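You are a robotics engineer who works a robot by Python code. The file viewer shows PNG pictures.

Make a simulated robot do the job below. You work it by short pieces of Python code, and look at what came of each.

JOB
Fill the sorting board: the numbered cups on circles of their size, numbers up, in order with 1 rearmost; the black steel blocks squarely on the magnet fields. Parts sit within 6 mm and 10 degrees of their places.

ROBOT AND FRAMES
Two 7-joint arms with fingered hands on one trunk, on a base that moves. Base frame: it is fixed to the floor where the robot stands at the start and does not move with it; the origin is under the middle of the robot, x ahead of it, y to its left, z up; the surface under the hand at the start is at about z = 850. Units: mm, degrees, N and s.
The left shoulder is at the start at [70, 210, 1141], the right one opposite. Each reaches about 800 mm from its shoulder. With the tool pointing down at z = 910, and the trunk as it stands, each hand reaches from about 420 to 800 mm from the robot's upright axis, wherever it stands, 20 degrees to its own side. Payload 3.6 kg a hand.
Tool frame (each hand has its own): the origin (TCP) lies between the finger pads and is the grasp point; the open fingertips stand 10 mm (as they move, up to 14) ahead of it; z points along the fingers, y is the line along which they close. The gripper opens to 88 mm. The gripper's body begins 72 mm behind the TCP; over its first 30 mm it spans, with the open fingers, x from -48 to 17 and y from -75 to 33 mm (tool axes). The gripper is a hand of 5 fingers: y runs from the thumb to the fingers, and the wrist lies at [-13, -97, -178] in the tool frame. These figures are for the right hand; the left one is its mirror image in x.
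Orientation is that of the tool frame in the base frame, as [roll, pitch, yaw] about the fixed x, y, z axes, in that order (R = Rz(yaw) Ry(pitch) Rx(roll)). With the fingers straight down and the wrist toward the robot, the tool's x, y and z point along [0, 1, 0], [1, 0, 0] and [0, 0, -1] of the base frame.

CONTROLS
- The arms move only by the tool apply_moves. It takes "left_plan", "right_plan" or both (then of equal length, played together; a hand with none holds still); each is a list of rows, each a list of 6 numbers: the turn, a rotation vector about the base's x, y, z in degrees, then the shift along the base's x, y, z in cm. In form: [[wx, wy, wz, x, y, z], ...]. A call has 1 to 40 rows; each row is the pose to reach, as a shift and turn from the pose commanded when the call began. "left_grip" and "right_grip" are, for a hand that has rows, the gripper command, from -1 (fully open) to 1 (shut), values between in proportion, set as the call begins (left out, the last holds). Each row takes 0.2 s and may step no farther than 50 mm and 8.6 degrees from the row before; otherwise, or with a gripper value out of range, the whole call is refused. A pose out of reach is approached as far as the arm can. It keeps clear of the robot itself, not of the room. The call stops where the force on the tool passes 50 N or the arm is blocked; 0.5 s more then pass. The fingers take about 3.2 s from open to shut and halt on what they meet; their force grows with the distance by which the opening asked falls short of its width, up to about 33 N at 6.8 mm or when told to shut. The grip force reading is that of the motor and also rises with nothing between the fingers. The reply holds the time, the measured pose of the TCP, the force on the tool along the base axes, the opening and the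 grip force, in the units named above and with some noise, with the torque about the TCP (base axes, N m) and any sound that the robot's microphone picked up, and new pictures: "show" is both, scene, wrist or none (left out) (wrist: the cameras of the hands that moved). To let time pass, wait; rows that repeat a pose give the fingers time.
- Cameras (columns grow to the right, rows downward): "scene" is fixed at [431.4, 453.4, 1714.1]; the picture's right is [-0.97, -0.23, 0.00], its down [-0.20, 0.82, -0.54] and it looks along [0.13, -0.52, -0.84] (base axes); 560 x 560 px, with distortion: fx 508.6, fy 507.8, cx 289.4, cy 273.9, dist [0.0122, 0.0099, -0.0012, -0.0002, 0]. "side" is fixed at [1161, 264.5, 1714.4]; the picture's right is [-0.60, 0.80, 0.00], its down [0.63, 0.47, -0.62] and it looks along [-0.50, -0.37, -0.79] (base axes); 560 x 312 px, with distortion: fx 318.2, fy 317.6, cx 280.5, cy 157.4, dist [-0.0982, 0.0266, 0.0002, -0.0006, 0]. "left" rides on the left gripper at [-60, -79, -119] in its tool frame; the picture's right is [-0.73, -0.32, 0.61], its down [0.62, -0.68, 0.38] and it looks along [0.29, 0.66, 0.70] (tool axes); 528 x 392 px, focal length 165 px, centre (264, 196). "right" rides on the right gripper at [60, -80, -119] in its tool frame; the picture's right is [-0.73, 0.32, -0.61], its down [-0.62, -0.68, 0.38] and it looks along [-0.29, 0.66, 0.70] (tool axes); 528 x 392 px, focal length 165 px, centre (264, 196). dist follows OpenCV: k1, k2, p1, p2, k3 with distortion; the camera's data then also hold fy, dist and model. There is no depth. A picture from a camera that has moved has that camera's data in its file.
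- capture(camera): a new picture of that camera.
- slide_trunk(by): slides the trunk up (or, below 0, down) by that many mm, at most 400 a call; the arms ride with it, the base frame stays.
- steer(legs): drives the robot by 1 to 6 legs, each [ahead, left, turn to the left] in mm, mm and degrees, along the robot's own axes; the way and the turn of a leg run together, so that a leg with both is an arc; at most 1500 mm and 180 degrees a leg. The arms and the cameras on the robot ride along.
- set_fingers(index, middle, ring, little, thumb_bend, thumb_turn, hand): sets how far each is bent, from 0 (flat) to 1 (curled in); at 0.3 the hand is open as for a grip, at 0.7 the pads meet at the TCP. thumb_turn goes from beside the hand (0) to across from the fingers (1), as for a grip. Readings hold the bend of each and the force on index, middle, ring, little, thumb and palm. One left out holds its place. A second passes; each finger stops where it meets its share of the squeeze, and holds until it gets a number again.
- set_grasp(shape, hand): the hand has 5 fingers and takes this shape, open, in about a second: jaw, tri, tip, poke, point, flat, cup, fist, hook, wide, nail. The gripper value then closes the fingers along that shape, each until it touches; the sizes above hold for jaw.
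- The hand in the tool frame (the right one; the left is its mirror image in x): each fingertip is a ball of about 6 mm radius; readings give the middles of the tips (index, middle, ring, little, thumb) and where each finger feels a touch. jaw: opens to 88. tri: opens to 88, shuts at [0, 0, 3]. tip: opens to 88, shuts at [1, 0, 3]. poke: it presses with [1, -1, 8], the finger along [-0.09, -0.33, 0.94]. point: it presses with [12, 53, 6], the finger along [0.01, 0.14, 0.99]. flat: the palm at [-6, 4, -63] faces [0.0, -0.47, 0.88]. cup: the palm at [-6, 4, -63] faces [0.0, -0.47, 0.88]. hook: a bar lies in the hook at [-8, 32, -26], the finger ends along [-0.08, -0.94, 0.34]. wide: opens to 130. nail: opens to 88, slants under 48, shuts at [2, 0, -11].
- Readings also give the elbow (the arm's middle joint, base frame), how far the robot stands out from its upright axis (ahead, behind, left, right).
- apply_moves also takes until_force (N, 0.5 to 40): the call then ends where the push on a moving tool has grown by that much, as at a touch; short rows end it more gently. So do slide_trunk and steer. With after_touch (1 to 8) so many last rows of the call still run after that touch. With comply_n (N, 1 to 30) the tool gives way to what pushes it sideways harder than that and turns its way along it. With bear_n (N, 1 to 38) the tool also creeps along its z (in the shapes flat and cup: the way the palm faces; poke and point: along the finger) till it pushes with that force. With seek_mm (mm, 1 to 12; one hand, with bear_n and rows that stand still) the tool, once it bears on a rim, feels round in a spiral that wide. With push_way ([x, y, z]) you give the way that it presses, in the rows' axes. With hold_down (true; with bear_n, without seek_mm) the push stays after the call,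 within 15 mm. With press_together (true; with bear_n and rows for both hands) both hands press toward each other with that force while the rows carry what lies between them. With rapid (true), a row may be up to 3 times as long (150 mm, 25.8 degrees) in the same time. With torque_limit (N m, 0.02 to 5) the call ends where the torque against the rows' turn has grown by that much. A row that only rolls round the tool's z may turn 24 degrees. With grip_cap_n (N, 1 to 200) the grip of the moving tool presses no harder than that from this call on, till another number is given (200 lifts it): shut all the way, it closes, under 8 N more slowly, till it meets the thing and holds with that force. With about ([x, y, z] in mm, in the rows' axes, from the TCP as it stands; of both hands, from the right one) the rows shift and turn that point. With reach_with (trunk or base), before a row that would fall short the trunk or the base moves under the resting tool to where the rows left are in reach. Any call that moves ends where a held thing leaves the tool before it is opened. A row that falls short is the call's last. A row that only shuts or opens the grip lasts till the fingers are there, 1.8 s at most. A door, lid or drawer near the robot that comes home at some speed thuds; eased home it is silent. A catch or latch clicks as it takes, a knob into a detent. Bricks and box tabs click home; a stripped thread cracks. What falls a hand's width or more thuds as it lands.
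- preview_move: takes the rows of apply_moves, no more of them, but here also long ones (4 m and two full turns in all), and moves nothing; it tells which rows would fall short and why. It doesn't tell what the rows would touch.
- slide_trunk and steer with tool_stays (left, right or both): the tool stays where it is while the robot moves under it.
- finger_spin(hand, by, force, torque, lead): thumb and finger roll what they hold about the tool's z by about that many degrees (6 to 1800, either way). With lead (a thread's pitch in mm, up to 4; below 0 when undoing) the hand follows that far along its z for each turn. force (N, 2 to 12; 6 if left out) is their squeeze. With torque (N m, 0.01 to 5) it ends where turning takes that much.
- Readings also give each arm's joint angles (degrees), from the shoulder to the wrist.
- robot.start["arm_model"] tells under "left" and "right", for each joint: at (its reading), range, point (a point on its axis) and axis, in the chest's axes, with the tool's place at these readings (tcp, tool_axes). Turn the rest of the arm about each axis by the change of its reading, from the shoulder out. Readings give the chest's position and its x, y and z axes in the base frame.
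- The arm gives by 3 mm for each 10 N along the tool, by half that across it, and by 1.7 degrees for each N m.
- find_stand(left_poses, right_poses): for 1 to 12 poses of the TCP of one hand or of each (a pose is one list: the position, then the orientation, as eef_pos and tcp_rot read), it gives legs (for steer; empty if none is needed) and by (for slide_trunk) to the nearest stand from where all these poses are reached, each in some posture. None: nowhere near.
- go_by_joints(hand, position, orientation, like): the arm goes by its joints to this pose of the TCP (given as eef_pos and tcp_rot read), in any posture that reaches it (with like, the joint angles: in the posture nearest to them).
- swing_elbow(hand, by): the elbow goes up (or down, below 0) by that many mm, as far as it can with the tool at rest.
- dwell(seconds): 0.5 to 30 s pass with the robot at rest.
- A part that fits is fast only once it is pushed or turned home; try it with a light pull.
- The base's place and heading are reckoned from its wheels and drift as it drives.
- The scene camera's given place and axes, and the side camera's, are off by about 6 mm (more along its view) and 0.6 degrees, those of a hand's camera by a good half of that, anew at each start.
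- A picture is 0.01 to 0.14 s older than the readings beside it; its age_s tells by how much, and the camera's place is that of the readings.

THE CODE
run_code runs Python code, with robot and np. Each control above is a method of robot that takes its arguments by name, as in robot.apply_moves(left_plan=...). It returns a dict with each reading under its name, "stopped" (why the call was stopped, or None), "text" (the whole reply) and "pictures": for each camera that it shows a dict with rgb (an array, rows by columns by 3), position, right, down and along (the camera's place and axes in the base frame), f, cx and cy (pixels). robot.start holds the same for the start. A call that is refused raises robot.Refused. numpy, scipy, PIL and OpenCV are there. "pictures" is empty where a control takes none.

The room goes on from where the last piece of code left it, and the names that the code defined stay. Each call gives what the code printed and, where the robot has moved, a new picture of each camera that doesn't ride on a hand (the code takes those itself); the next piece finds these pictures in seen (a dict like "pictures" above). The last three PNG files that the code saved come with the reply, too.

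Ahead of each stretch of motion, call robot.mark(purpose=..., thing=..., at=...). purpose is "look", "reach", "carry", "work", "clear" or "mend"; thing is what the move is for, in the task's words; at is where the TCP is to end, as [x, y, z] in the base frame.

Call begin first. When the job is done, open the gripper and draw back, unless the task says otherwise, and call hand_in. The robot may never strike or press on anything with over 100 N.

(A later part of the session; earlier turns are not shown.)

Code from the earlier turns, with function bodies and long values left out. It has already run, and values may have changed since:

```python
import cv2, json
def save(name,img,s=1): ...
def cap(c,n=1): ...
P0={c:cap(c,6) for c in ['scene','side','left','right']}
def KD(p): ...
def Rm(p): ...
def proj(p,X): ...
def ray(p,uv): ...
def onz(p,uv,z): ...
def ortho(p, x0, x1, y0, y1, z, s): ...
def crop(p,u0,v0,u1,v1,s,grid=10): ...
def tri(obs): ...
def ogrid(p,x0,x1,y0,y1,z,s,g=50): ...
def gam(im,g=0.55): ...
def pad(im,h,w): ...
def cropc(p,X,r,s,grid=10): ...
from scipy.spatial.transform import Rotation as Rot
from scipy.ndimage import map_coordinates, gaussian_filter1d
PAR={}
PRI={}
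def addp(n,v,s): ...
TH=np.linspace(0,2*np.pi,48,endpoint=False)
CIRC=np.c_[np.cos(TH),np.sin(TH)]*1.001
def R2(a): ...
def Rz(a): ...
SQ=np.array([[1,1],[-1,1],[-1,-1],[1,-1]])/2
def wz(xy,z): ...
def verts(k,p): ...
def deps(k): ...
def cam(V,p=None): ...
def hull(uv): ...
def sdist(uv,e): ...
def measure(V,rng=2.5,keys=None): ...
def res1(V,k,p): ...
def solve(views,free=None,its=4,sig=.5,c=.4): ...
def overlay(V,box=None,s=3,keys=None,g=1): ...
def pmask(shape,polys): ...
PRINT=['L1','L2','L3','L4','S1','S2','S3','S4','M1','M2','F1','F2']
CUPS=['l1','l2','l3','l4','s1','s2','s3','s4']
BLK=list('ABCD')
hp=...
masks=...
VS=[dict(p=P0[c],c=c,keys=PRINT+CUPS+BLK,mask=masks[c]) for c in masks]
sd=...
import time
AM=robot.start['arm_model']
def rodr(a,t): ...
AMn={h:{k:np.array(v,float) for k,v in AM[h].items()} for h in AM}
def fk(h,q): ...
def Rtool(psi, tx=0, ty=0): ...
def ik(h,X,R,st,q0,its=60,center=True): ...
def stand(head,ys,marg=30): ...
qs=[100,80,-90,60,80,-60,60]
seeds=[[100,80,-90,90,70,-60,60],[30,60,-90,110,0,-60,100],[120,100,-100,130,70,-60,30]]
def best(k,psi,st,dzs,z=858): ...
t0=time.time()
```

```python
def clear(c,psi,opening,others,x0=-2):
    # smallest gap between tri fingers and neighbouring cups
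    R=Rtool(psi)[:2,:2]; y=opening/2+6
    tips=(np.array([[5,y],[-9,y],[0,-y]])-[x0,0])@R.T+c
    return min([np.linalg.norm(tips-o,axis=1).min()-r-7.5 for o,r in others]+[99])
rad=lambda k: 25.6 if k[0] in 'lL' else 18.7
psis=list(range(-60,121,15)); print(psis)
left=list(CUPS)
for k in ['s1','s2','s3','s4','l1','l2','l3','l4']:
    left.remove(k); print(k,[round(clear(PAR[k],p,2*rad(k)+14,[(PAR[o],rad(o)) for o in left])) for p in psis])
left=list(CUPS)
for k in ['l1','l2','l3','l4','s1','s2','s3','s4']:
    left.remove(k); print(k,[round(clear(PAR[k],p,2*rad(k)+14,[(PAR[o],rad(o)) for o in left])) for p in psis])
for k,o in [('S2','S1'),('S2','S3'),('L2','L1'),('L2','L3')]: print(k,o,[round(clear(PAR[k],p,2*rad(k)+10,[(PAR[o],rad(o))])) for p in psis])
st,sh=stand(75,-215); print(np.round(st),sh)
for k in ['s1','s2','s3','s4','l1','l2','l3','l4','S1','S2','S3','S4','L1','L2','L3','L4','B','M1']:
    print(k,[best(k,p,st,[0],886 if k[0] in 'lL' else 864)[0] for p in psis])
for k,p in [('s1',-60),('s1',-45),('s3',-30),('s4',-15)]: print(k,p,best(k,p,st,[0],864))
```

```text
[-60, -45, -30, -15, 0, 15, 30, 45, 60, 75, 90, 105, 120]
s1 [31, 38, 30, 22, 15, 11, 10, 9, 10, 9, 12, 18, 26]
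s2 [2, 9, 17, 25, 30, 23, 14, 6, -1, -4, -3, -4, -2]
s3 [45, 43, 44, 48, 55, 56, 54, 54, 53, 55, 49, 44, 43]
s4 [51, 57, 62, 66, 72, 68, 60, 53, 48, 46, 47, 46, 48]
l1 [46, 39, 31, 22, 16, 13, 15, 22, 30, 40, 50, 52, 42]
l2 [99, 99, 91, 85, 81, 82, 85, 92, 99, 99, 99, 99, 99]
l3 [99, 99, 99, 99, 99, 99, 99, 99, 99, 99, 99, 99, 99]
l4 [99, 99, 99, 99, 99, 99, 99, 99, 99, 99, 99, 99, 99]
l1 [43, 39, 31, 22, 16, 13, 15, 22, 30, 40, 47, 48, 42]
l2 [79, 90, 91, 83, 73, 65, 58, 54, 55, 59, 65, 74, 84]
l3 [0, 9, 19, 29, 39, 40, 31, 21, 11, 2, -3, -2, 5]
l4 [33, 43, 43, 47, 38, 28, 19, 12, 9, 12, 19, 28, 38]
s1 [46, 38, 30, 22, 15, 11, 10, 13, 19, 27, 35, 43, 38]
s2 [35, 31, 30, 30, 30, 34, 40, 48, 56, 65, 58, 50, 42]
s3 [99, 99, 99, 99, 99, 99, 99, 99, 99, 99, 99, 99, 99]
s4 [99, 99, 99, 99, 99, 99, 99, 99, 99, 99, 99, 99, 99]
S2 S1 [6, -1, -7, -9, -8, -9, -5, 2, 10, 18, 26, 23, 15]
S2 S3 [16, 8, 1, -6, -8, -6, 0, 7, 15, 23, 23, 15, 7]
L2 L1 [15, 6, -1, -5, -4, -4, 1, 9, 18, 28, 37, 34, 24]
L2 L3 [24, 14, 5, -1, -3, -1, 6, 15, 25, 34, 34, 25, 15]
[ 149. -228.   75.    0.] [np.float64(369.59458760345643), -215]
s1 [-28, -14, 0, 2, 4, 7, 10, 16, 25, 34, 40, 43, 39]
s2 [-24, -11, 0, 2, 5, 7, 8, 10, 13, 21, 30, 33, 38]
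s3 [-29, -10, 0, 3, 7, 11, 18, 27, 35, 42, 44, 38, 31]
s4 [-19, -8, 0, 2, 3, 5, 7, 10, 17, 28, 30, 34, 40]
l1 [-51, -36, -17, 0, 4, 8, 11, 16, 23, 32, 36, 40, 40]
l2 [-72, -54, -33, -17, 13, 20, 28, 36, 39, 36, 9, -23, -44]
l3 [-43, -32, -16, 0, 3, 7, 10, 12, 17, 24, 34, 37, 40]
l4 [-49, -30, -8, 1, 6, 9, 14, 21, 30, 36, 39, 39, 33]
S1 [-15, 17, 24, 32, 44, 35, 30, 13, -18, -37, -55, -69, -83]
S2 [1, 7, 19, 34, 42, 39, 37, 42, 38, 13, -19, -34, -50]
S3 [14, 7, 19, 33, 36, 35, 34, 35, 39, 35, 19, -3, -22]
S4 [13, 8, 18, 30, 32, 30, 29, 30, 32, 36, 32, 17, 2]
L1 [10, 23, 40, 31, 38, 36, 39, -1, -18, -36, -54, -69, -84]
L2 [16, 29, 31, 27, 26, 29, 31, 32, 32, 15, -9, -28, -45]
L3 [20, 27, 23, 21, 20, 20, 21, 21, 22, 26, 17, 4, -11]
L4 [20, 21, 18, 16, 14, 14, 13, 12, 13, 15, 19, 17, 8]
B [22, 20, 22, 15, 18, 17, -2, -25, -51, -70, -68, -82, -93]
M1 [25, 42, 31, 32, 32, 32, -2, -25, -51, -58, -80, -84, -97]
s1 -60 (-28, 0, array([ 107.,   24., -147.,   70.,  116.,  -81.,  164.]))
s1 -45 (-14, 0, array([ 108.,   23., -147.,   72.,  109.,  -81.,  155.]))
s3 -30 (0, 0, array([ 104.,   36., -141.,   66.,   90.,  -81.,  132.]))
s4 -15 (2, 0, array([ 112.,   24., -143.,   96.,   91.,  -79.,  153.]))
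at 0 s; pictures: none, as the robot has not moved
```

```python
print('blue table',onz(P0['side'],[[455,8],[555,33]],750),onz(P0['side'],[[490,123]],0))
LAST=[robot.start]
def rd(r,show=True):
    LAST[0]=r
    if show: print('t',r['time_s'],'stop',r['stopped'],'pos',r['right_eef_pos'],'rot',r['right_tcp_rot'],'F',r['right_contact_force'],'w',r['right_grip_width'],'gf',r['right_grip_force'],'ff',r['right_finger forces'],'\n   q',r['right_joint angles'],'elb',r['right_elbow'],'chest',r['chest position'],[l for l in r['text'].split('\n') if 'sound' in l or 'touch' in l])
    return r
def leg_to(x,y,h,cur):
    th=np.radians(h-cur[2]); d=R2(-cur[2])@[x-cur[0],y-cur[1]]
    V=np.array([[np.sin(th),np.cos(th)-1],[1-np.cos(th),np.sin(th)]])/th if abs(th)>1e-4 else np.eye(2)
    a=np.linalg.solve(V,d); return [float(a[0]),float(a[1]),float(h-cur[2])]
leg=leg_to(138,-228,75,[1.3,2,-0.1]); print(leg)
robot.mark(purpose='reach',thing='large cup 1',at=[527,313,886])
r=rd(robot.set_grasp(shape='tri',hand='right')); print(r['right_fingertips'],r['right_bend'])
r=rd(robot.steer(legs=[leg])); print(r['text'])
P1={c:cap(c,4) for c in ['right','left']}
save('a.png',P1['right']['rgb'],2); save('b.png',gam(P1['left']['rgb']),2)
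```

```text
blue table [[-1155.79   -19.38   750.  ]
 [-1272.79   591.95   750.  ]] [[-1183.47   568.99     0.  ]]
[-33.69247065127585, -285.7360727487587, 75.1]
t 0.9 stop None pos [552.5, -138.0, 1117.0] rot [-179.9, 0.2, 90.0] F [0.1, 0.5, 0.4] w 86.2 gf 0.1 ff [0.1, 0.1, 0.0, 0.0, 0.0, 0.0] 
   q [114.8, 41.8, -93.4, 103.4, 78.3, -81.0, 62.8] elb [296.2, -394.4, 1244.4] chest [2.9, 0.1, 1141.4] []
[[6.8, 48.9, 2.2], [-6.9, 50.1, 3.9], [-21.7, -7.1, -42.1], [-31.0, -7.1, -47.2], [-0.4, -50.5, 1.0]] [0.31, 0.3, 0.92, 0.92, 0.3, 0.97]
t 4.7 stop None pos [402.5, 274.8, 1116.7] rot [-179.9, 0.2, 166.3] F [0.3, 0.0, -0.3] w 86.2 gf 0.0 ff [0.0, 0.0, 0.2, 0.0, 0.0, 0.0] 
   q [114.7, 41.9, -93.4, 103.6, 78.2, -81.0, 62.9] elb [591.7, -34.8, 1242.3] chest [138.2, -225.0, 1141.2] []
time_s: 4.7
left_eef_pos: [1.5, 238.9, 1029.6]
left_tcp_rot: [-179.9, 0.0, 166.3]
left_contact_force: [0.7, 0.0, -0.1]
left_moment: [0.03, 0.0, 0.05]
left_grip_width: 87.7
left_grip_force: 0.1
left_shape: jaw
left_bend: [0.3, 0.3, 0.3, 0.3, 0.3, 0.97]
left_finger forces: [0.0, 0.0, 0.0, 0.1, 0.1, 0.0]
left_fingertips: [[-5.6, 49.7, 2.5], [8.6, 49.6, 2.9], [22.6, 50.3, 0.2], [35.9, 48.4, -15.6], [-0.2, -49.8, 1.0]]
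left_joint angles: [101.8, 76.1, -86.7, 139.2, 69.9, -80.9, 64.6]
left_elbow: [-310.5, 55.6, 1164.5]
right_eef_pos: [402.5, 274.8, 1116.7]
right_tcp_rot: [-179.9, 0.2, 166.3]
right_contact_force: [0.3, 0.0, -0.3]
right_moment: [0.01, 0.06, -0.03]
right_grip_width: 86.2
right_grip_force: 0.0
right_shape: tri
right_bend: [0.31, 0.3, 0.95, 0.96, 0.3, 0.97]
right_finger forces: [0.0, 0.0, 0.2, 0.0, 0.0, 0.0]
right_fingertips: [[6.8, 48.9, 2.2], [-6.9, 50.1, 3.9], [-21.2, -5.4, -46.2], [-30.6, -6.9, -52.0], [-0.4, -50.5, 1.0]]
right_joint angles: [114.7, 41.9, -93.4, 103.6, 78.2, -81.0, 62.9]
right_elbow: [591.7, -34.8, 1242.3]
trunk travel left (down, up): [-677.0, 263.0]
robot x, y, heading: [139.1, -229.3, 76.2]
stands out: [615.0, 267.0, 565.0, 457.0]
chest position: [138.2, -225.0, 1141.2]
chest axes: [[0.2374, 0.9714, -0.0025], [-0.9714, 0.2374, -0.001], [-0.0004, 0.0027, 1.0]]
cut short: leg 1
at 5 s; pictures: scene, side, a.png, b.png
```

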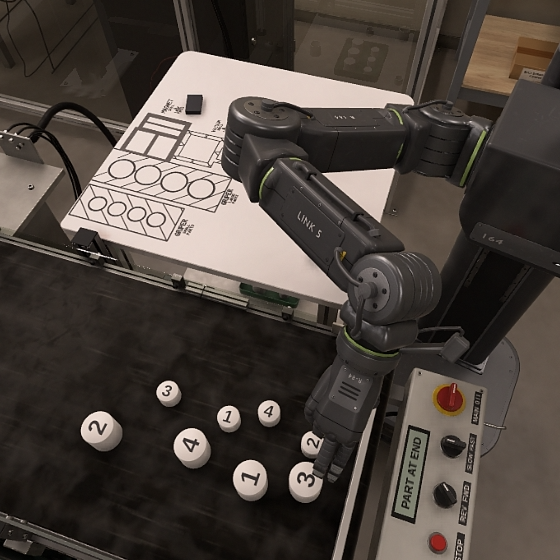

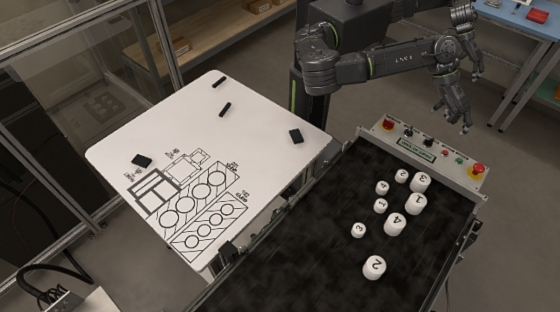

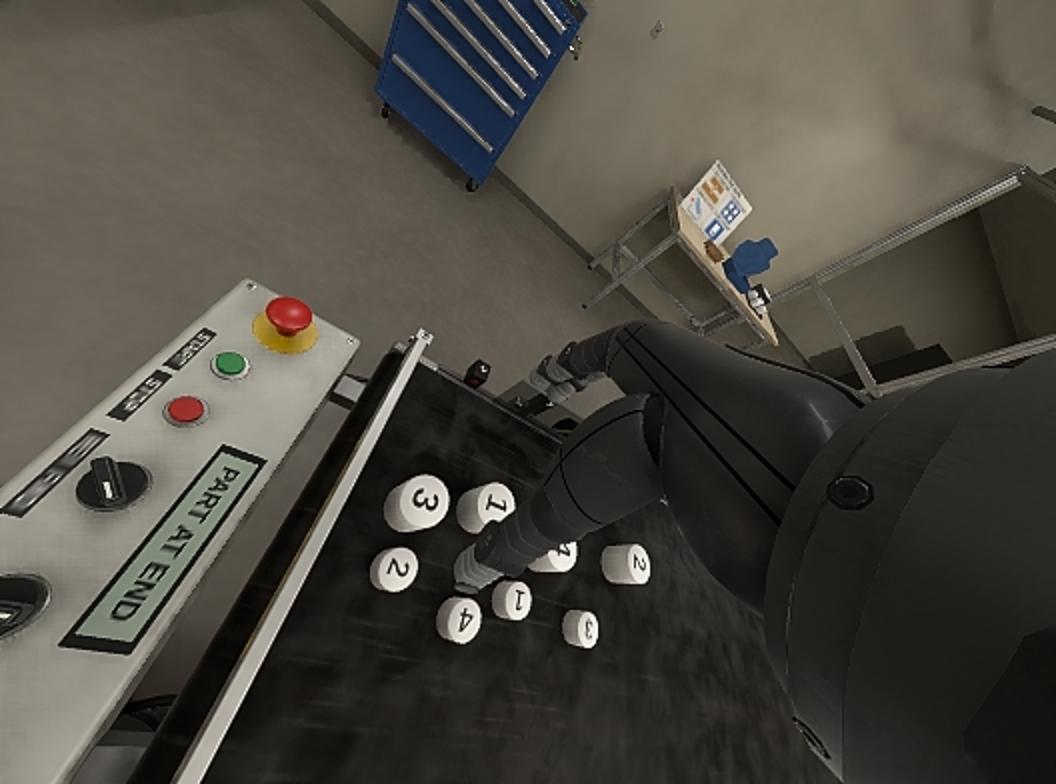

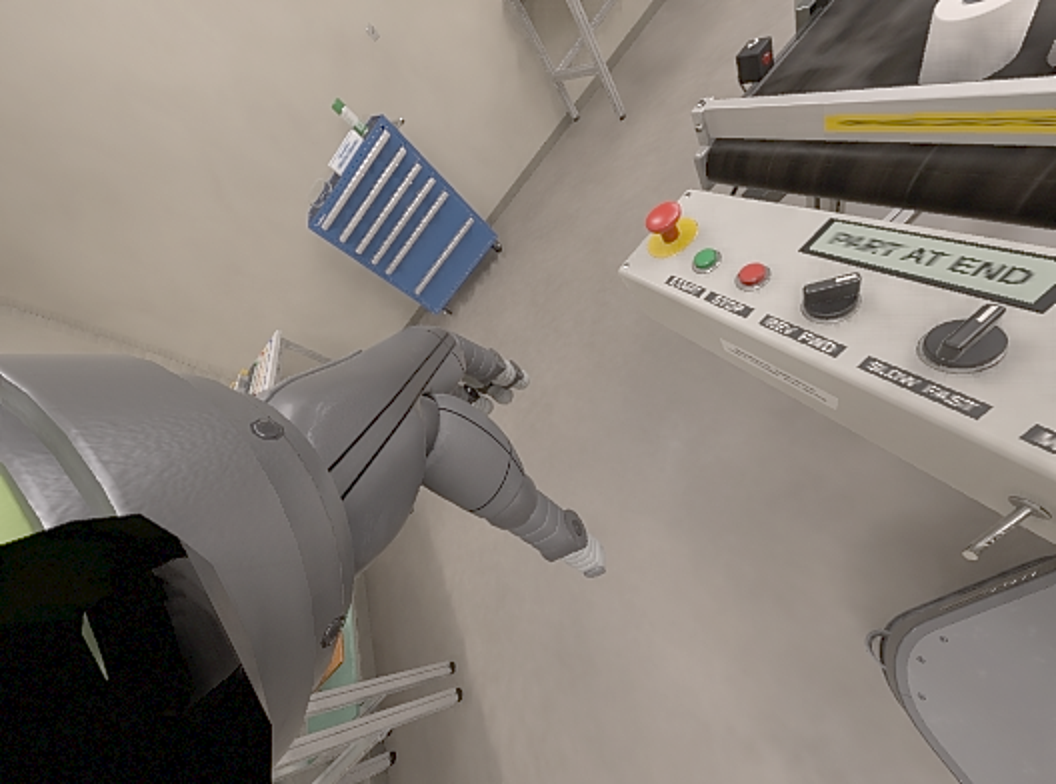

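```python
addp('e1',[0,0,0],[25,25,2]); EP='e1'
NJ=[0]
def addview(p,c,keys,mask=None,occ=[]):
    V=dict(p=p,c=c,keys=list(keys),mask=mask,occ=list(occ),m={})
    if c in('right','left'):
        V['e']=EP; NJ[0]+=1; V['j']='j%d'%NJ[0]; addp(V['j'],np.zeros(6),[.5,.5,.5,.08,.08,.08])
    return V
V=addview(P1['right'],'right',CUPS,masks['right'])
for rng,cc in [(6,2),(4,1),(2,.5)]:
    measure(V,rng); solve([V],['e1'],c=cc)
print(PAR['e1'])
VS.append(V)
for _ in range(2):
    measure(V,1.5); sd=solve(VS,its=2)
for n in ['e1','zb','zc','right','left','scene','side','j1','l1','L1']: print(n,PAR[n],sd[n])
print({k:(len(V['m'][k]),round(float(np.std(res1(V,k,PAR))),2)) for k in V['m']})
def w2o(X):
    e=PAR[EP]; X=np.array(X,float); o=np.array([800,-100.]); X[:2]=R2(-e[2])@(X[:2]-o-e[:2])+o; return X
def o2w(X):
    e=PAR[EP]; X=np.array(X,float); o=np.array([800,-100.]); X[:2]=R2(e[2])@(X[:2]-o)+o+e[:2]; return X
print('l1 odom',w2o(PAR['l1']),'base',o2w([139.1,-229.3]))
save('a.png',overlay(V,(170,160,350,340),5))
```

```text
[ 0.19 -4.85 -0.41]
e1 [ 0.81 -4.45 -0.42] [3.01 2.92 0.1 ]
zb [846.76] [2.55]
zc [845.76] [2.53]
right [-1.01  0.63  2.29  0.39  0.03 -0.06] [1.98 1.95 2.13 0.1  0.08 0.1 ]
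left [-2.09  1.12 -4.53  0.16 -0.18 -0.11] [1.96 2.04 2.12 0.09 0.08 0.11]
scene [ 2.33 -8.32  5.86  0.35  0.41  0.66] [2.18 1.92 4.16 0.05 0.08 0.12]
side [ 0.69  6.25 -2.5  -0.05 -0.11  0.2 ] [2.76 2.49 4.96 0.08 0.1  0.11]
j1 [ 0.   -0.   -0.14 -0.02  0.02  0.  ] [0.5  0.5  0.44 0.08 0.07 0.08]
l1 [526.94 312.96] [2.04 2.28]
L1 [1012.53 -268.31] [3.59 2.82]
{'l1': (34, 0.16), 'l2': (50, 0.14), 'l3': (64, 0.12), 'l4': (15, 0.15), 's1': (31, 0.13), 's2': (49, 0.15), 's3': (40, 0.16), 's4': (43, 0.15)}
l1 odom [523.08 315.4 ] base [ 138.98 -228.91]
at 5 s; pictures: a.png
```

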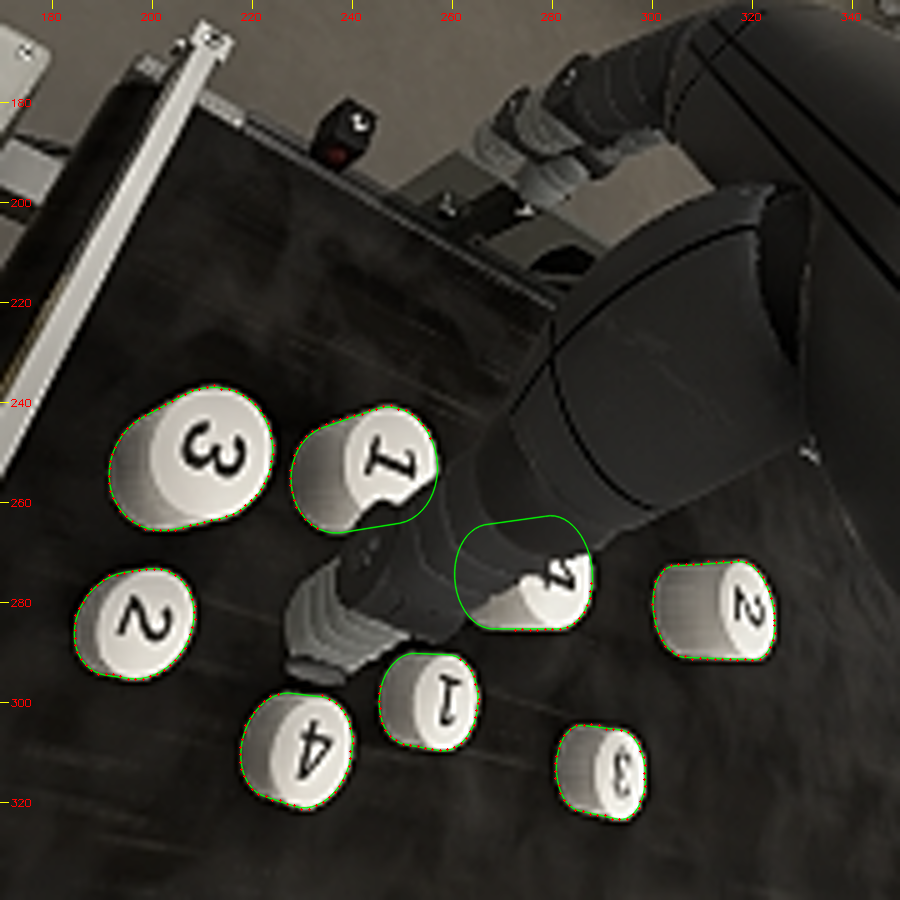

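```python
def Rcur(r,h='right'): return Rot.from_euler('xyz',r[h+'_tcp_rot'],degrees=True).as_matrix()
def tipsW(r,h='right',ep=True):
    T=np.array(r[h+'_fingertips'])@Rcur(r,h).T+r[h+'_eef_pos']
    return np.array([o2w(t) for t in T]) if ep else T
def tipview(V,T,i,rr=16,s=10):
    q=cam(V); u,v=np.round(proj(q,T[i])).astype(int); H,W=V['p']['rgb'].shape[:2]
    u0=int(np.clip(u-rr,0,W-2*rr)); v0=int(np.clip(v-rr,0,H-2*rr)); im=gam(crop(V['p'],u0,v0,u0+2*rr,v0+2*rr,s,0)).copy()
    for t in T[[0,1,4]]:
        d=t-q['position']; d/=np.linalg.norm(d); a=np.cross(d,[0,0,1.]); a/=np.linalg.norm(a); b=np.cross(d,a)
        h=proj(q,t+6*(CIRC[:,:1]*a+CIRC[:,1:]*b))
        cv2.polylines(im,[(((h-[u0,v0]+.5)*s-.5)*16).astype(np.int32)],True,(0,255,0),1,cv2.LINE_AA,4)
    return im
P1['scene']=cap('scene',4); P1['side']=cap('side',4)
T0=tipsW(robot.start,ep=False); T1=tipsW(LAST[0]); TL0=tipsW(robot.start,'left',False)
Vs1=dict(p=P1['scene'],c='scene'); Vd1=dict(p=P1['side'],c='side')
rows=[[tipview(VS[2],T0,0),tipview(VS[2],T0,4),tipview(V,T1,0),tipview(V,T1,4)],
      [tipview(VS[0],T0,0),tipview(VS[0],T0,4),tipview(Vs1,T1,0),tipview(Vs1,T1,4)],
      [tipview(VS[1],T0,0),tipview(VS[1],T0,4),tipview(Vd1,T1,0),tipview(Vd1,T1,4)]]
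save('a.png',np.vstack([np.hstack(r_) for r_ in rows]))
```

```text
at 5 s; pictures: a.png
```

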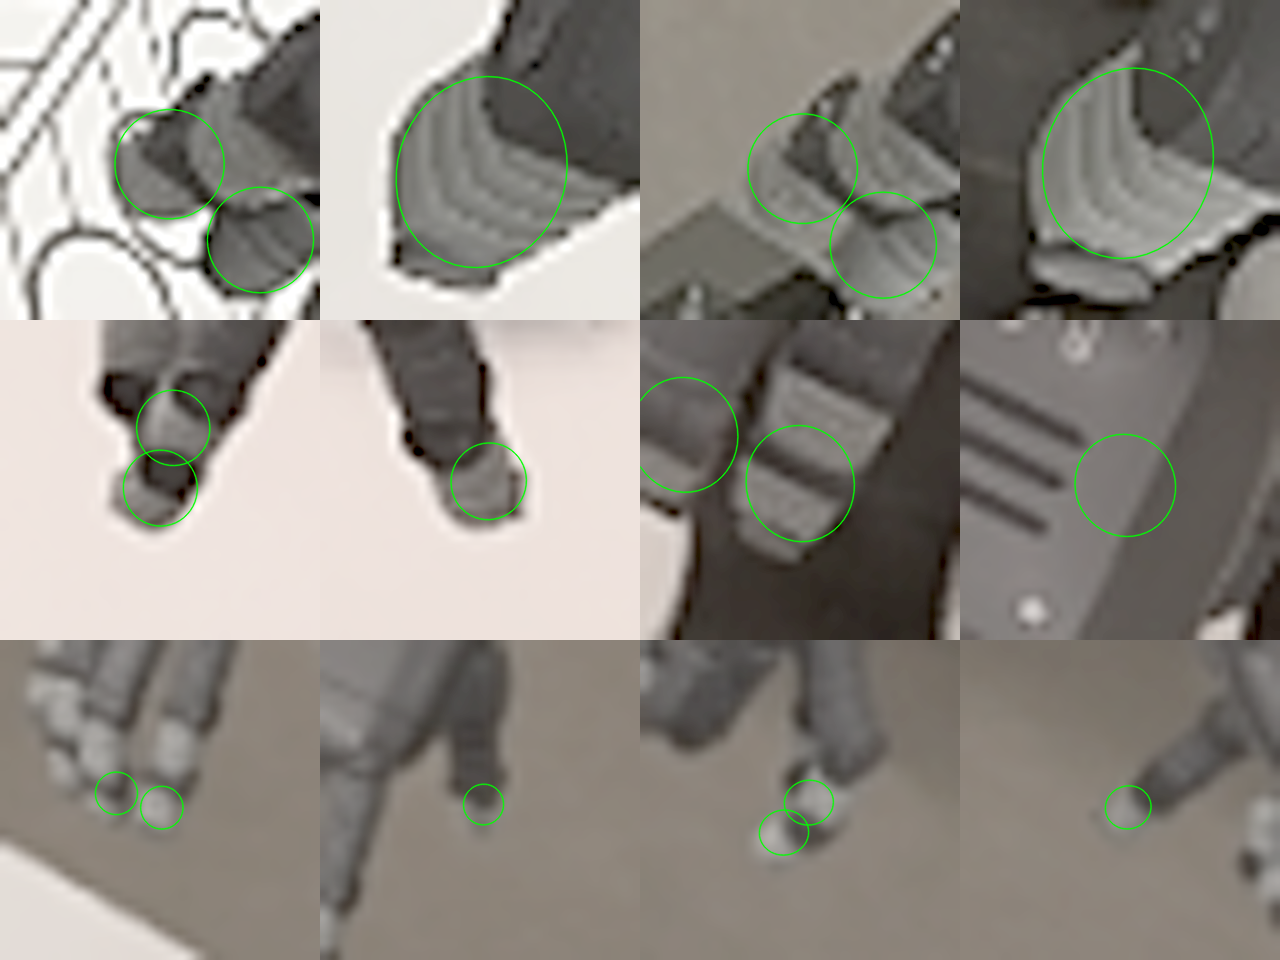

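```python
def gval(w): return float(np.clip(1-2*w/88,-1,1))
def mkrows(pts,R1=None,rad=60,vmax=46,acc=13,dec=9,rot=(0.05,0.85),r0=None,hold=0):
    r0=r0 or LAST[0]; p0=np.array(r0['right_eef_pos'],float); R0=Rcur(r0)
    pts=[p0]+[np.array(p,float) for p in pts]; rads=np.ones(len(pts))*rad if np.isscalar(rad) else [0]+list(rad)+[0]
    D=[pts[0]]
    for i in range(1,len(pts)-1):
        a,b,c=pts[i-1:i+2]; la,lc=np.linalg.norm(b-a),np.linalg.norm(c-b)
        ra,rc=rads[i] if np.ndim(rads[i]) else (rads[i],rads[i])
        ra=min(ra,la*(1 if i==1 else .5)); rc=min(rc,lc*(1 if i==len(pts)-2 else .5))
        s=b+(a-b)/la*ra; e=b+(c-b)/lc*rc
        D+=[(1-t)**2*s+2*t*(1-t)*b+t*t*e for t in np.linspace(0,1,20)]
    D=np.array(D+[pts[-1]]); cs=np.r_[0,np.cumsum(np.linalg.norm(np.diff(D,axis=0),axis=1))]; L=max(cs[-1],1e-3)
    rv=np.degrees(Rot.from_matrix(R1@R0.T).as_rotvec()) if R1 is not None else np.zeros(3)
    ss=np.linspace(0,L,2001); sm=(ss[1:]+ss[:-1])/2
    fr=lambda s:(lambda u:.5*u+.5*u*u*(3-2*u))(np.clip((s/L-rot[0])/(rot[1]-rot[0]),0,1))
    dr=np.diff(fr(ss))*np.linalg.norm(rv)/np.diff(ss)
    v=np.minimum.reduce([np.full_like(sm,vmax),np.sqrt(2*acc*sm),np.sqrt(2*dec*(L-sm)),7.5/np.maximum(dr,1e-6)])
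    tt=np.r_[0,np.cumsum(np.diff(ss)/v)]; n=max(1,int(np.ceil(tt[-1])))
    s=np.interp(np.arange(1,n+1)/n*tt[-1],tt,ss)
    P=np.c_[[np.interp(s,cs,D[:,i]) for i in range(3)]].T
    rows=np.c_[fr(s)[:,None]*rv,(P-p0)/10].tolist()
    return rows+[rows[-1]]*hold
def go(pts,R1=None,w=None,show=True,kw={},**k):
    rows=mkrows(pts,R1,**k); a=dict(right_plan=rows,**kw)
    if w is not None: a['right_grip']=gval(w)
    return rd(robot.apply_moves(**a),show)
def RT(psi,**k): return Rtool(psi-PAR[EP][2],**k)
UP=np.array([0,0,1.])
G=w2o([*PAR['l1'],882])
rows=mkrows([G+UP*70,G],RT(60),rad=[(90,45)])
print(len(rows),robot.preview_move(right_plan=rows)['text'])
robot.mark(purpose='reach',thing='large cup 1',at=G.tolist())
r=go([G+UP*70,G],RT(60),w=68,rad=[(90,45)]); print(G,r['right_fingertips'])
V=addview(cap('right',3),'right',CUPS)
save('a.png',overlay(V,(60,100,400,392),3.5))
```

```text
11 every row is in reach
right fingertips at the last pose, as now bent (base frame): [[543.0, 360.0, 881.0], [555.0, 354.0, 880.0], [540.0, 298.0, 929.0], [548.0, 293.0, 935.0], [500.0, 271.0, 882.0]]
t 8.0 stop None pos [524.0, 314.4, 882.9] rot [179.9, -0.4, 150.4] F [-0.9, -0.5, 0.3] w 68.6 gf 0.0 ff [0.0, 0.0, 0.0, 0.0, 0.0, 0.0] 
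   q [97.2, 45.0, -114.9, 92.4, 55.4, -56.7, 79.8] elb [608.0, -26.6, 1157.6] chest [138.3, -225.4, 1140.4] []
[523.08 315.4  882.  ] [[6.5, 40.2, 3.8], [-7.1, 39.4, 3.0], [-21.2, -5.4, -46.2], [-30.0, -7.5, -51.7], [0.1, -40.8, 1.7]]
at 8 s; pictures: scene, side, a.png
```

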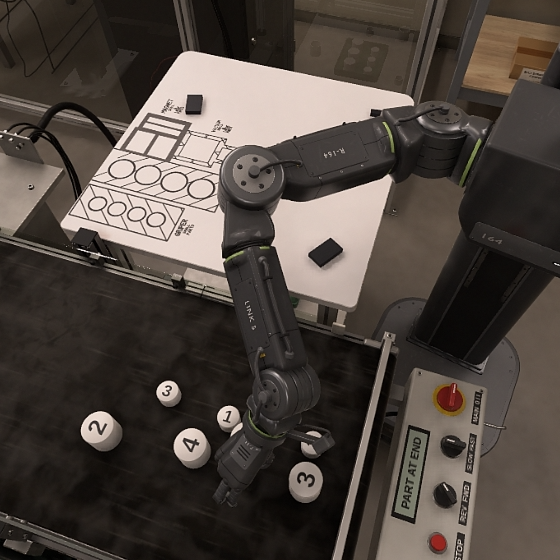

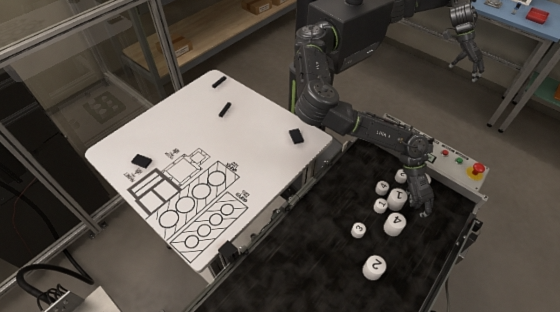

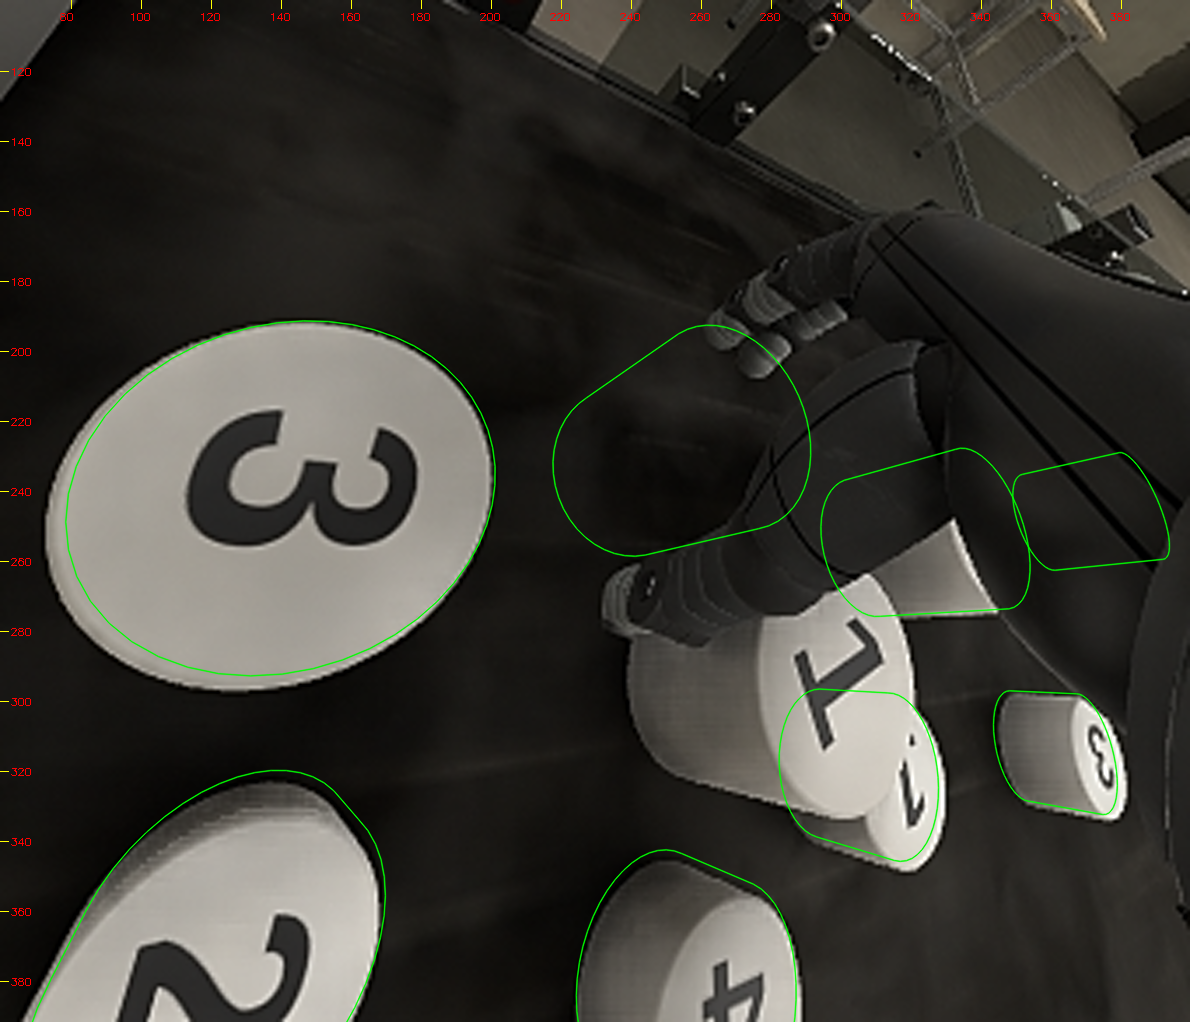

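```python
print(np.array(rows).round(2)); print(r['text'])
q=cam(V); print('l1 top',onz(q,[298.5,295],899))
P2={c:cap(c,4) for c in ['scene','side']}
print('side',onz(cam(dict(p=P2['side'],c='side')),[402,194.5],897))
save('a.png',gam(crop(P2['side'],340,150,450,290,8),.7)); save('b.png',gam(crop(P2['scene'],140,360,340,520,6),.7)); save('c.png',gam(crop(V['p'],0,0,528,392,2.5,20),.7))
```

```text
[[  0.     0.    -0.     0.35   0.12  -0.48]
 [  0.     0.    -0.39   1.35   0.46  -1.85]
 [  0.02   0.02  -2.01   2.99   1.01  -4.09]
 [  0.05   0.05  -5.06   5.27   1.77  -7.19]
 [  0.09   0.08  -8.87   7.72   2.6  -10.58]
 [  0.13   0.12 -12.44   9.88   3.33 -14.07]
 [  0.16   0.14 -14.84  11.32   3.81 -17.23]
 [  0.17   0.15 -15.88  11.98   4.03 -19.87]
 [  0.17   0.15 -15.88  12.06   4.06 -21.84]
 [  0.17   0.15 -15.88  12.06   4.06 -23.04]
 [  0.17   0.15 -15.88  12.06   4.06 -23.47]]
time_s: 8.0
left_eef_pos: [2.0, 237.9, 1029.6]
left_tcp_rot: [-179.9, -0.1, 166.3]
left_contact_force: [-0.1, -0.1, -0.4]
left_moment: [-0.01, 0.01, -0.01]
left_grip_width: 87.7
left_grip_force: 0.2
left_shape: jaw
left_bend: [0.3, 0.3, 0.3, 0.3, 0.3, 0.97]
left_finger forces: [0.0, 0.0, 0.0, 0.0, 0.0, 0.1]
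left_fingertips: [[-5.6, 49.7, 2.5], [8.6, 49.6, 2.9], [22.6, 50.3, 0.2], [35.9, 48.4, -15.6], [-0.2, -49.8, 1.0]]
left_joint angles: [101.8, 76.1, -86.7, 139.2, 69.9, -80.9, 64.6]
left_elbow: [-310.5, 55.6, 1164.5]
right_eef_pos: [524.0, 314.4, 882.9]
right_tcp_rot: [179.9, -0.4, 150.4]
right_contact_force: [-0.9, -0.5, 0.3]
right_moment: [0.0, -0.02, 0.0]
right_grip_width: 68.6
right_grip_force: 0.0
right_shape: tri
right_bend: [0.39, 0.39, 0.95, 0.96, 0.39, 0.98]
right_finger forces: [0.0, 0.0, 0.0, 0.0, 0.0, 0.0]
right_fingertips: [[6.5, 40.2, 3.8], [-7.1, 39.4, 3.0], [-21.2, -5.4, -46.2], [-30.0, -7.5, -51.7], [0.1, -40.8, 1.7]]
right_joint angles: [97.2, 45.0, -114.9, 92.4, 55.4, -56.7, 79.8]
right_elbow: [608.0, -26.6, 1157.6]
right joints allow a turn about the tool's z of: [70.0, -40.0]
trunk travel left (down, up): [-677.0, 263.0]
robot x, y, heading: [139.1, -229.3, 76.2]
stands out: [677.0, 267.0, 565.0, 484.0]
chest position: [138.3, -225.4, 1140.4]
chest axes: [[0.2376, 0.9714, -0.0026], [-0.9714, 0.2376, -0.0003], [0.0004, 0.0026, 1.0]]
l1 top [[545.39 254.57 899.  ]]
side [[541.89 266.19 897.  ]]
at 8 s; pictures: a.png, b.png, c.png
```

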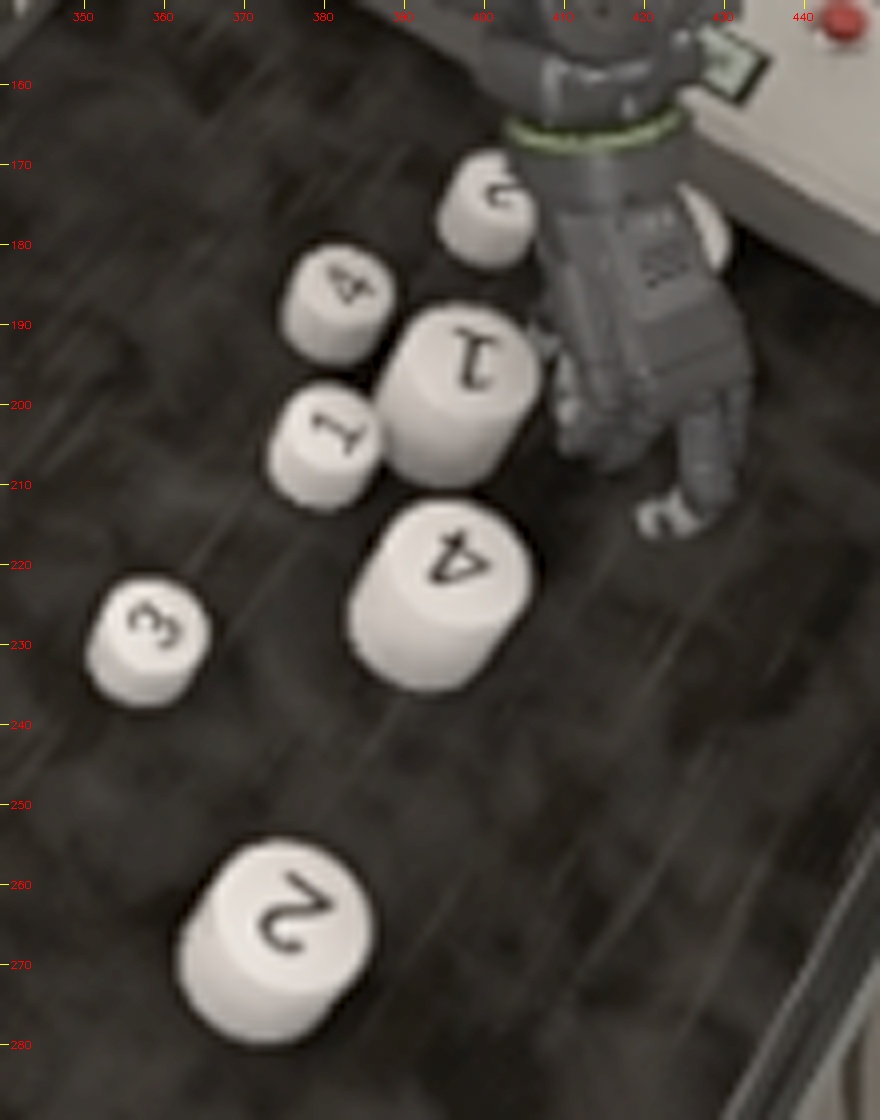

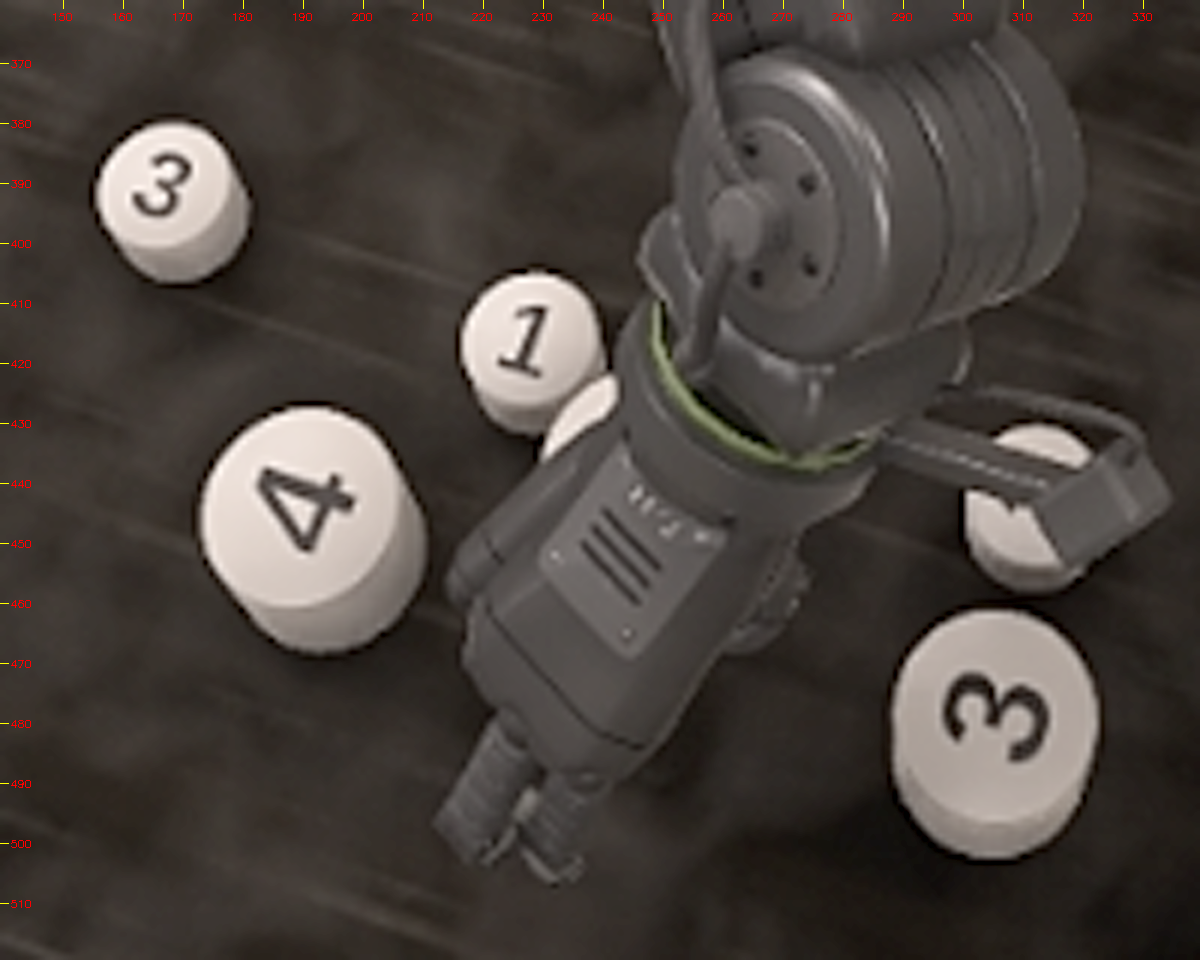

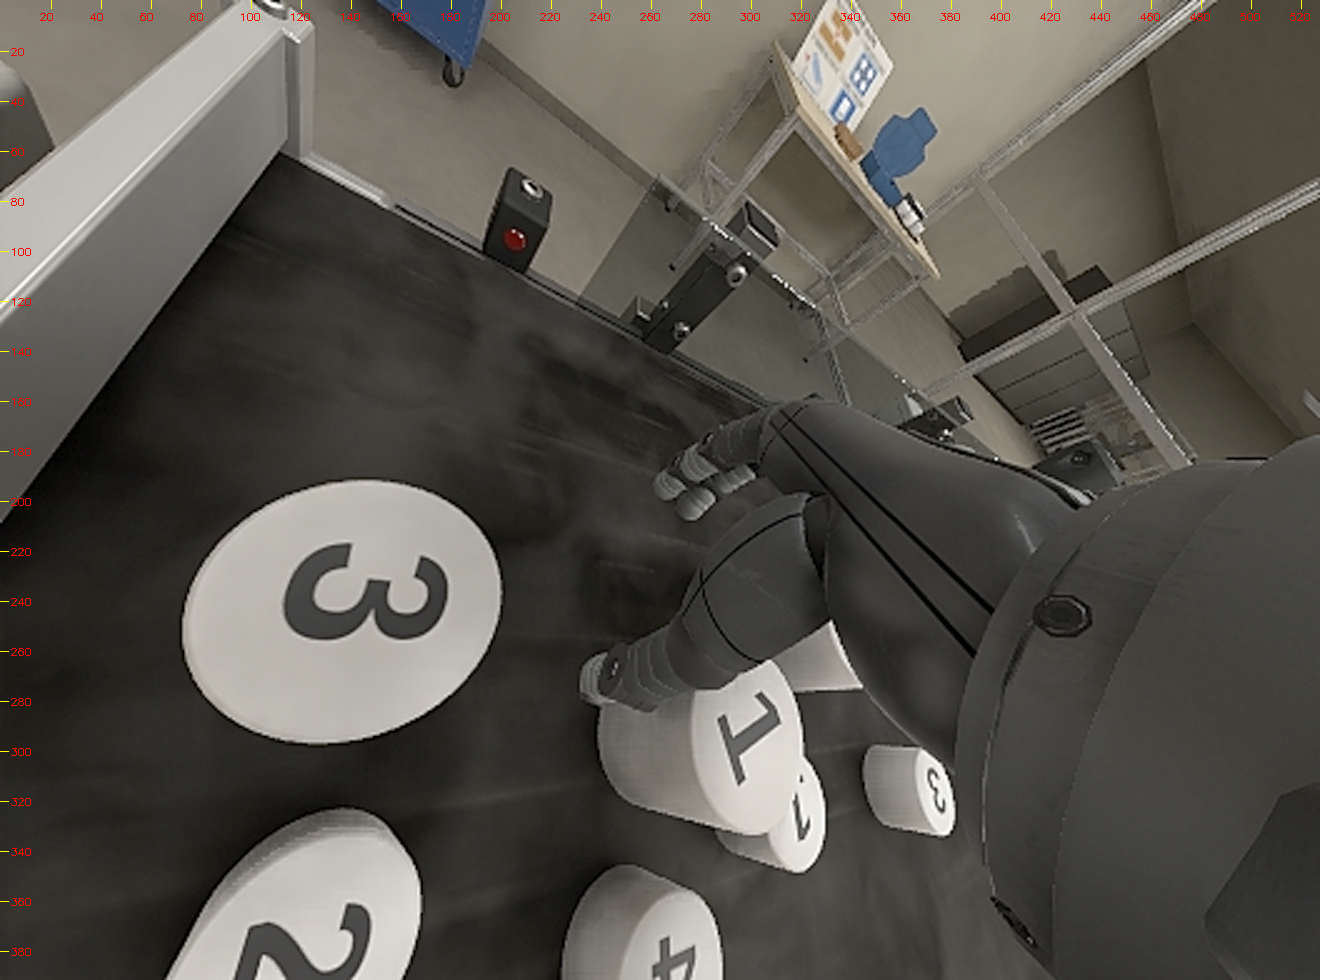

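```python
r2=LAST[0]; V2=V
def toolplane(V,pos,R,x,s=4):
    ys=np.arange(-90,80,1/s); zs=np.arange(-110,40,1/s); Y,Z=np.meshgrid(ys,zs)
    X=np.stack([np.full_like(Y,x),Y,Z],-1)@R.T+pos; uv=proj(cam(V),X).astype(np.float32)
    im=gam(cv2.remap(V['p']['rgb'],uv[...,0],uv[...,1],cv2.INTER_CUBIC)).copy()
    for z in range(-60,21,10): v=int((z+110)*s); cv2.line(im,(0,v),(im.shape[1],v),(0,160,0),1) if z%20==0 else None; cv2.putText(im,str(z),(2,v),0,.4,(255,0,0),1)
    for y in range(-80,80,20): u=int((y+90)*s); cv2.putText(im,str(y),(u-8,12),0,.4,(255,0,0),1)
    return im
R_1=Rz(PAR[EP][2])@Rot.from_euler('xyz',[-179.9,.2,166.3],degrees=True).as_matrix()
save('a.png',np.hstack([toolplane(Vd1,o2w([402.5,274.8,1116.7]),R_1,-22),toolplane(dict(p=P2['side'],c='side'),o2w(r2['right_eef_pos']),Rz(PAR[EP][2])@Rcur(r2),-22)]))
addp('l1b',[546,254],20)
V2['keys']=['l1b','l3','s1','s2','s3','s4']; V2['occ']=['l4']
V2['mask']=pmask((392,528),[[(228,258),(265,238),(300,195),(528,170),(528,392),(385,392),(384,300),(345,283),(310,270),(275,282),(255,290),(228,286)]])
V2s=addview(P2['side'],'side',['l1b','l2','l4','s1','s3','s4'],pmask((312,560),[[(405,160),(440,160),(440,220),(408,220)]]))
VS+= [V2,V2s]
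for rng,cc in [(7,2),(4,1),(2.5,.5),(1.5,.4)]:
    measure(V2,rng); measure(V2s,min(rng,2.5)); sd=solve(VS,its=2,c=cc)
for n in ['e1','zb','zc','dl','ds','right','left','scene','side',V2['j'],'l1b','l1','L1']: print(n,PAR[n],sd[n])
print({k:(len(V2['m'][k]),round(float(np.std(res1(V2,k,PAR))),2)) for k in V2['m']})
print('old l1 in tool',Rcur(r2).T@(w2o([*PAR['l1'],PAR['zc'][0]+PAR['dl'][1]])-r2['right_eef_pos']),'new',Rcur(r2).T@(w2o([*PAR['l1b'],PAR['zc'][0]+PAR['dl'][1]])-r2['right_eef_pos']))
save('b.png',overlay(V2,(60,100,400,392),3.5))
```

```text
e1 [ 3.69 -5.11 -0.46] [1.97 1.84 0.07]
zb [848.87] [2.03]
zc [848.3] [1.98]
dl [25.37 50.08] [0.09 0.24]
ds [18.4  27.18] [0.07 0.18]
right [-2.19 -0.43  2.33  0.42  0.07 -0.11] [1.59 1.57 1.86 0.08 0.07 0.09]
left [-2.66  0.07 -3.79  0.14 -0.18 -0.17] [1.77 1.53 1.91 0.09 0.08 0.1 ]
scene [ 1.82 -8.27 10.39  0.38  0.38  0.63] [1.93 1.72 2.5  0.05 0.08 0.11]
side [ 2.03  5.09  3.34 -0.04 -0.16  0.19] [2.48 2.16 2.77 0.07 0.1  0.1 ]
j2 [ 0.07  0.13 -0.18  0.03  0.08 -0.04] [0.44 0.45 0.45 0.07 0.06 0.06]
l1b [548.92 257.25] [1.73 1.81]
l1 [527.01 311.98] [1.76 1.86]
L1 [1008.57 -265.42] [2.22 2.09]
{'l1b': (32, 0.16), 'l3': (90, 0.15), 's1': (50, 0.15), 's2': (44, 0.13), 's3': (80, 0.36), 's4': (42, 0.16)}
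old l1 in tool [  3.81  -1.53 -15.46] new [-42.57 -37.92 -15.85]
at 8 s; pictures: a.png, b.png
```

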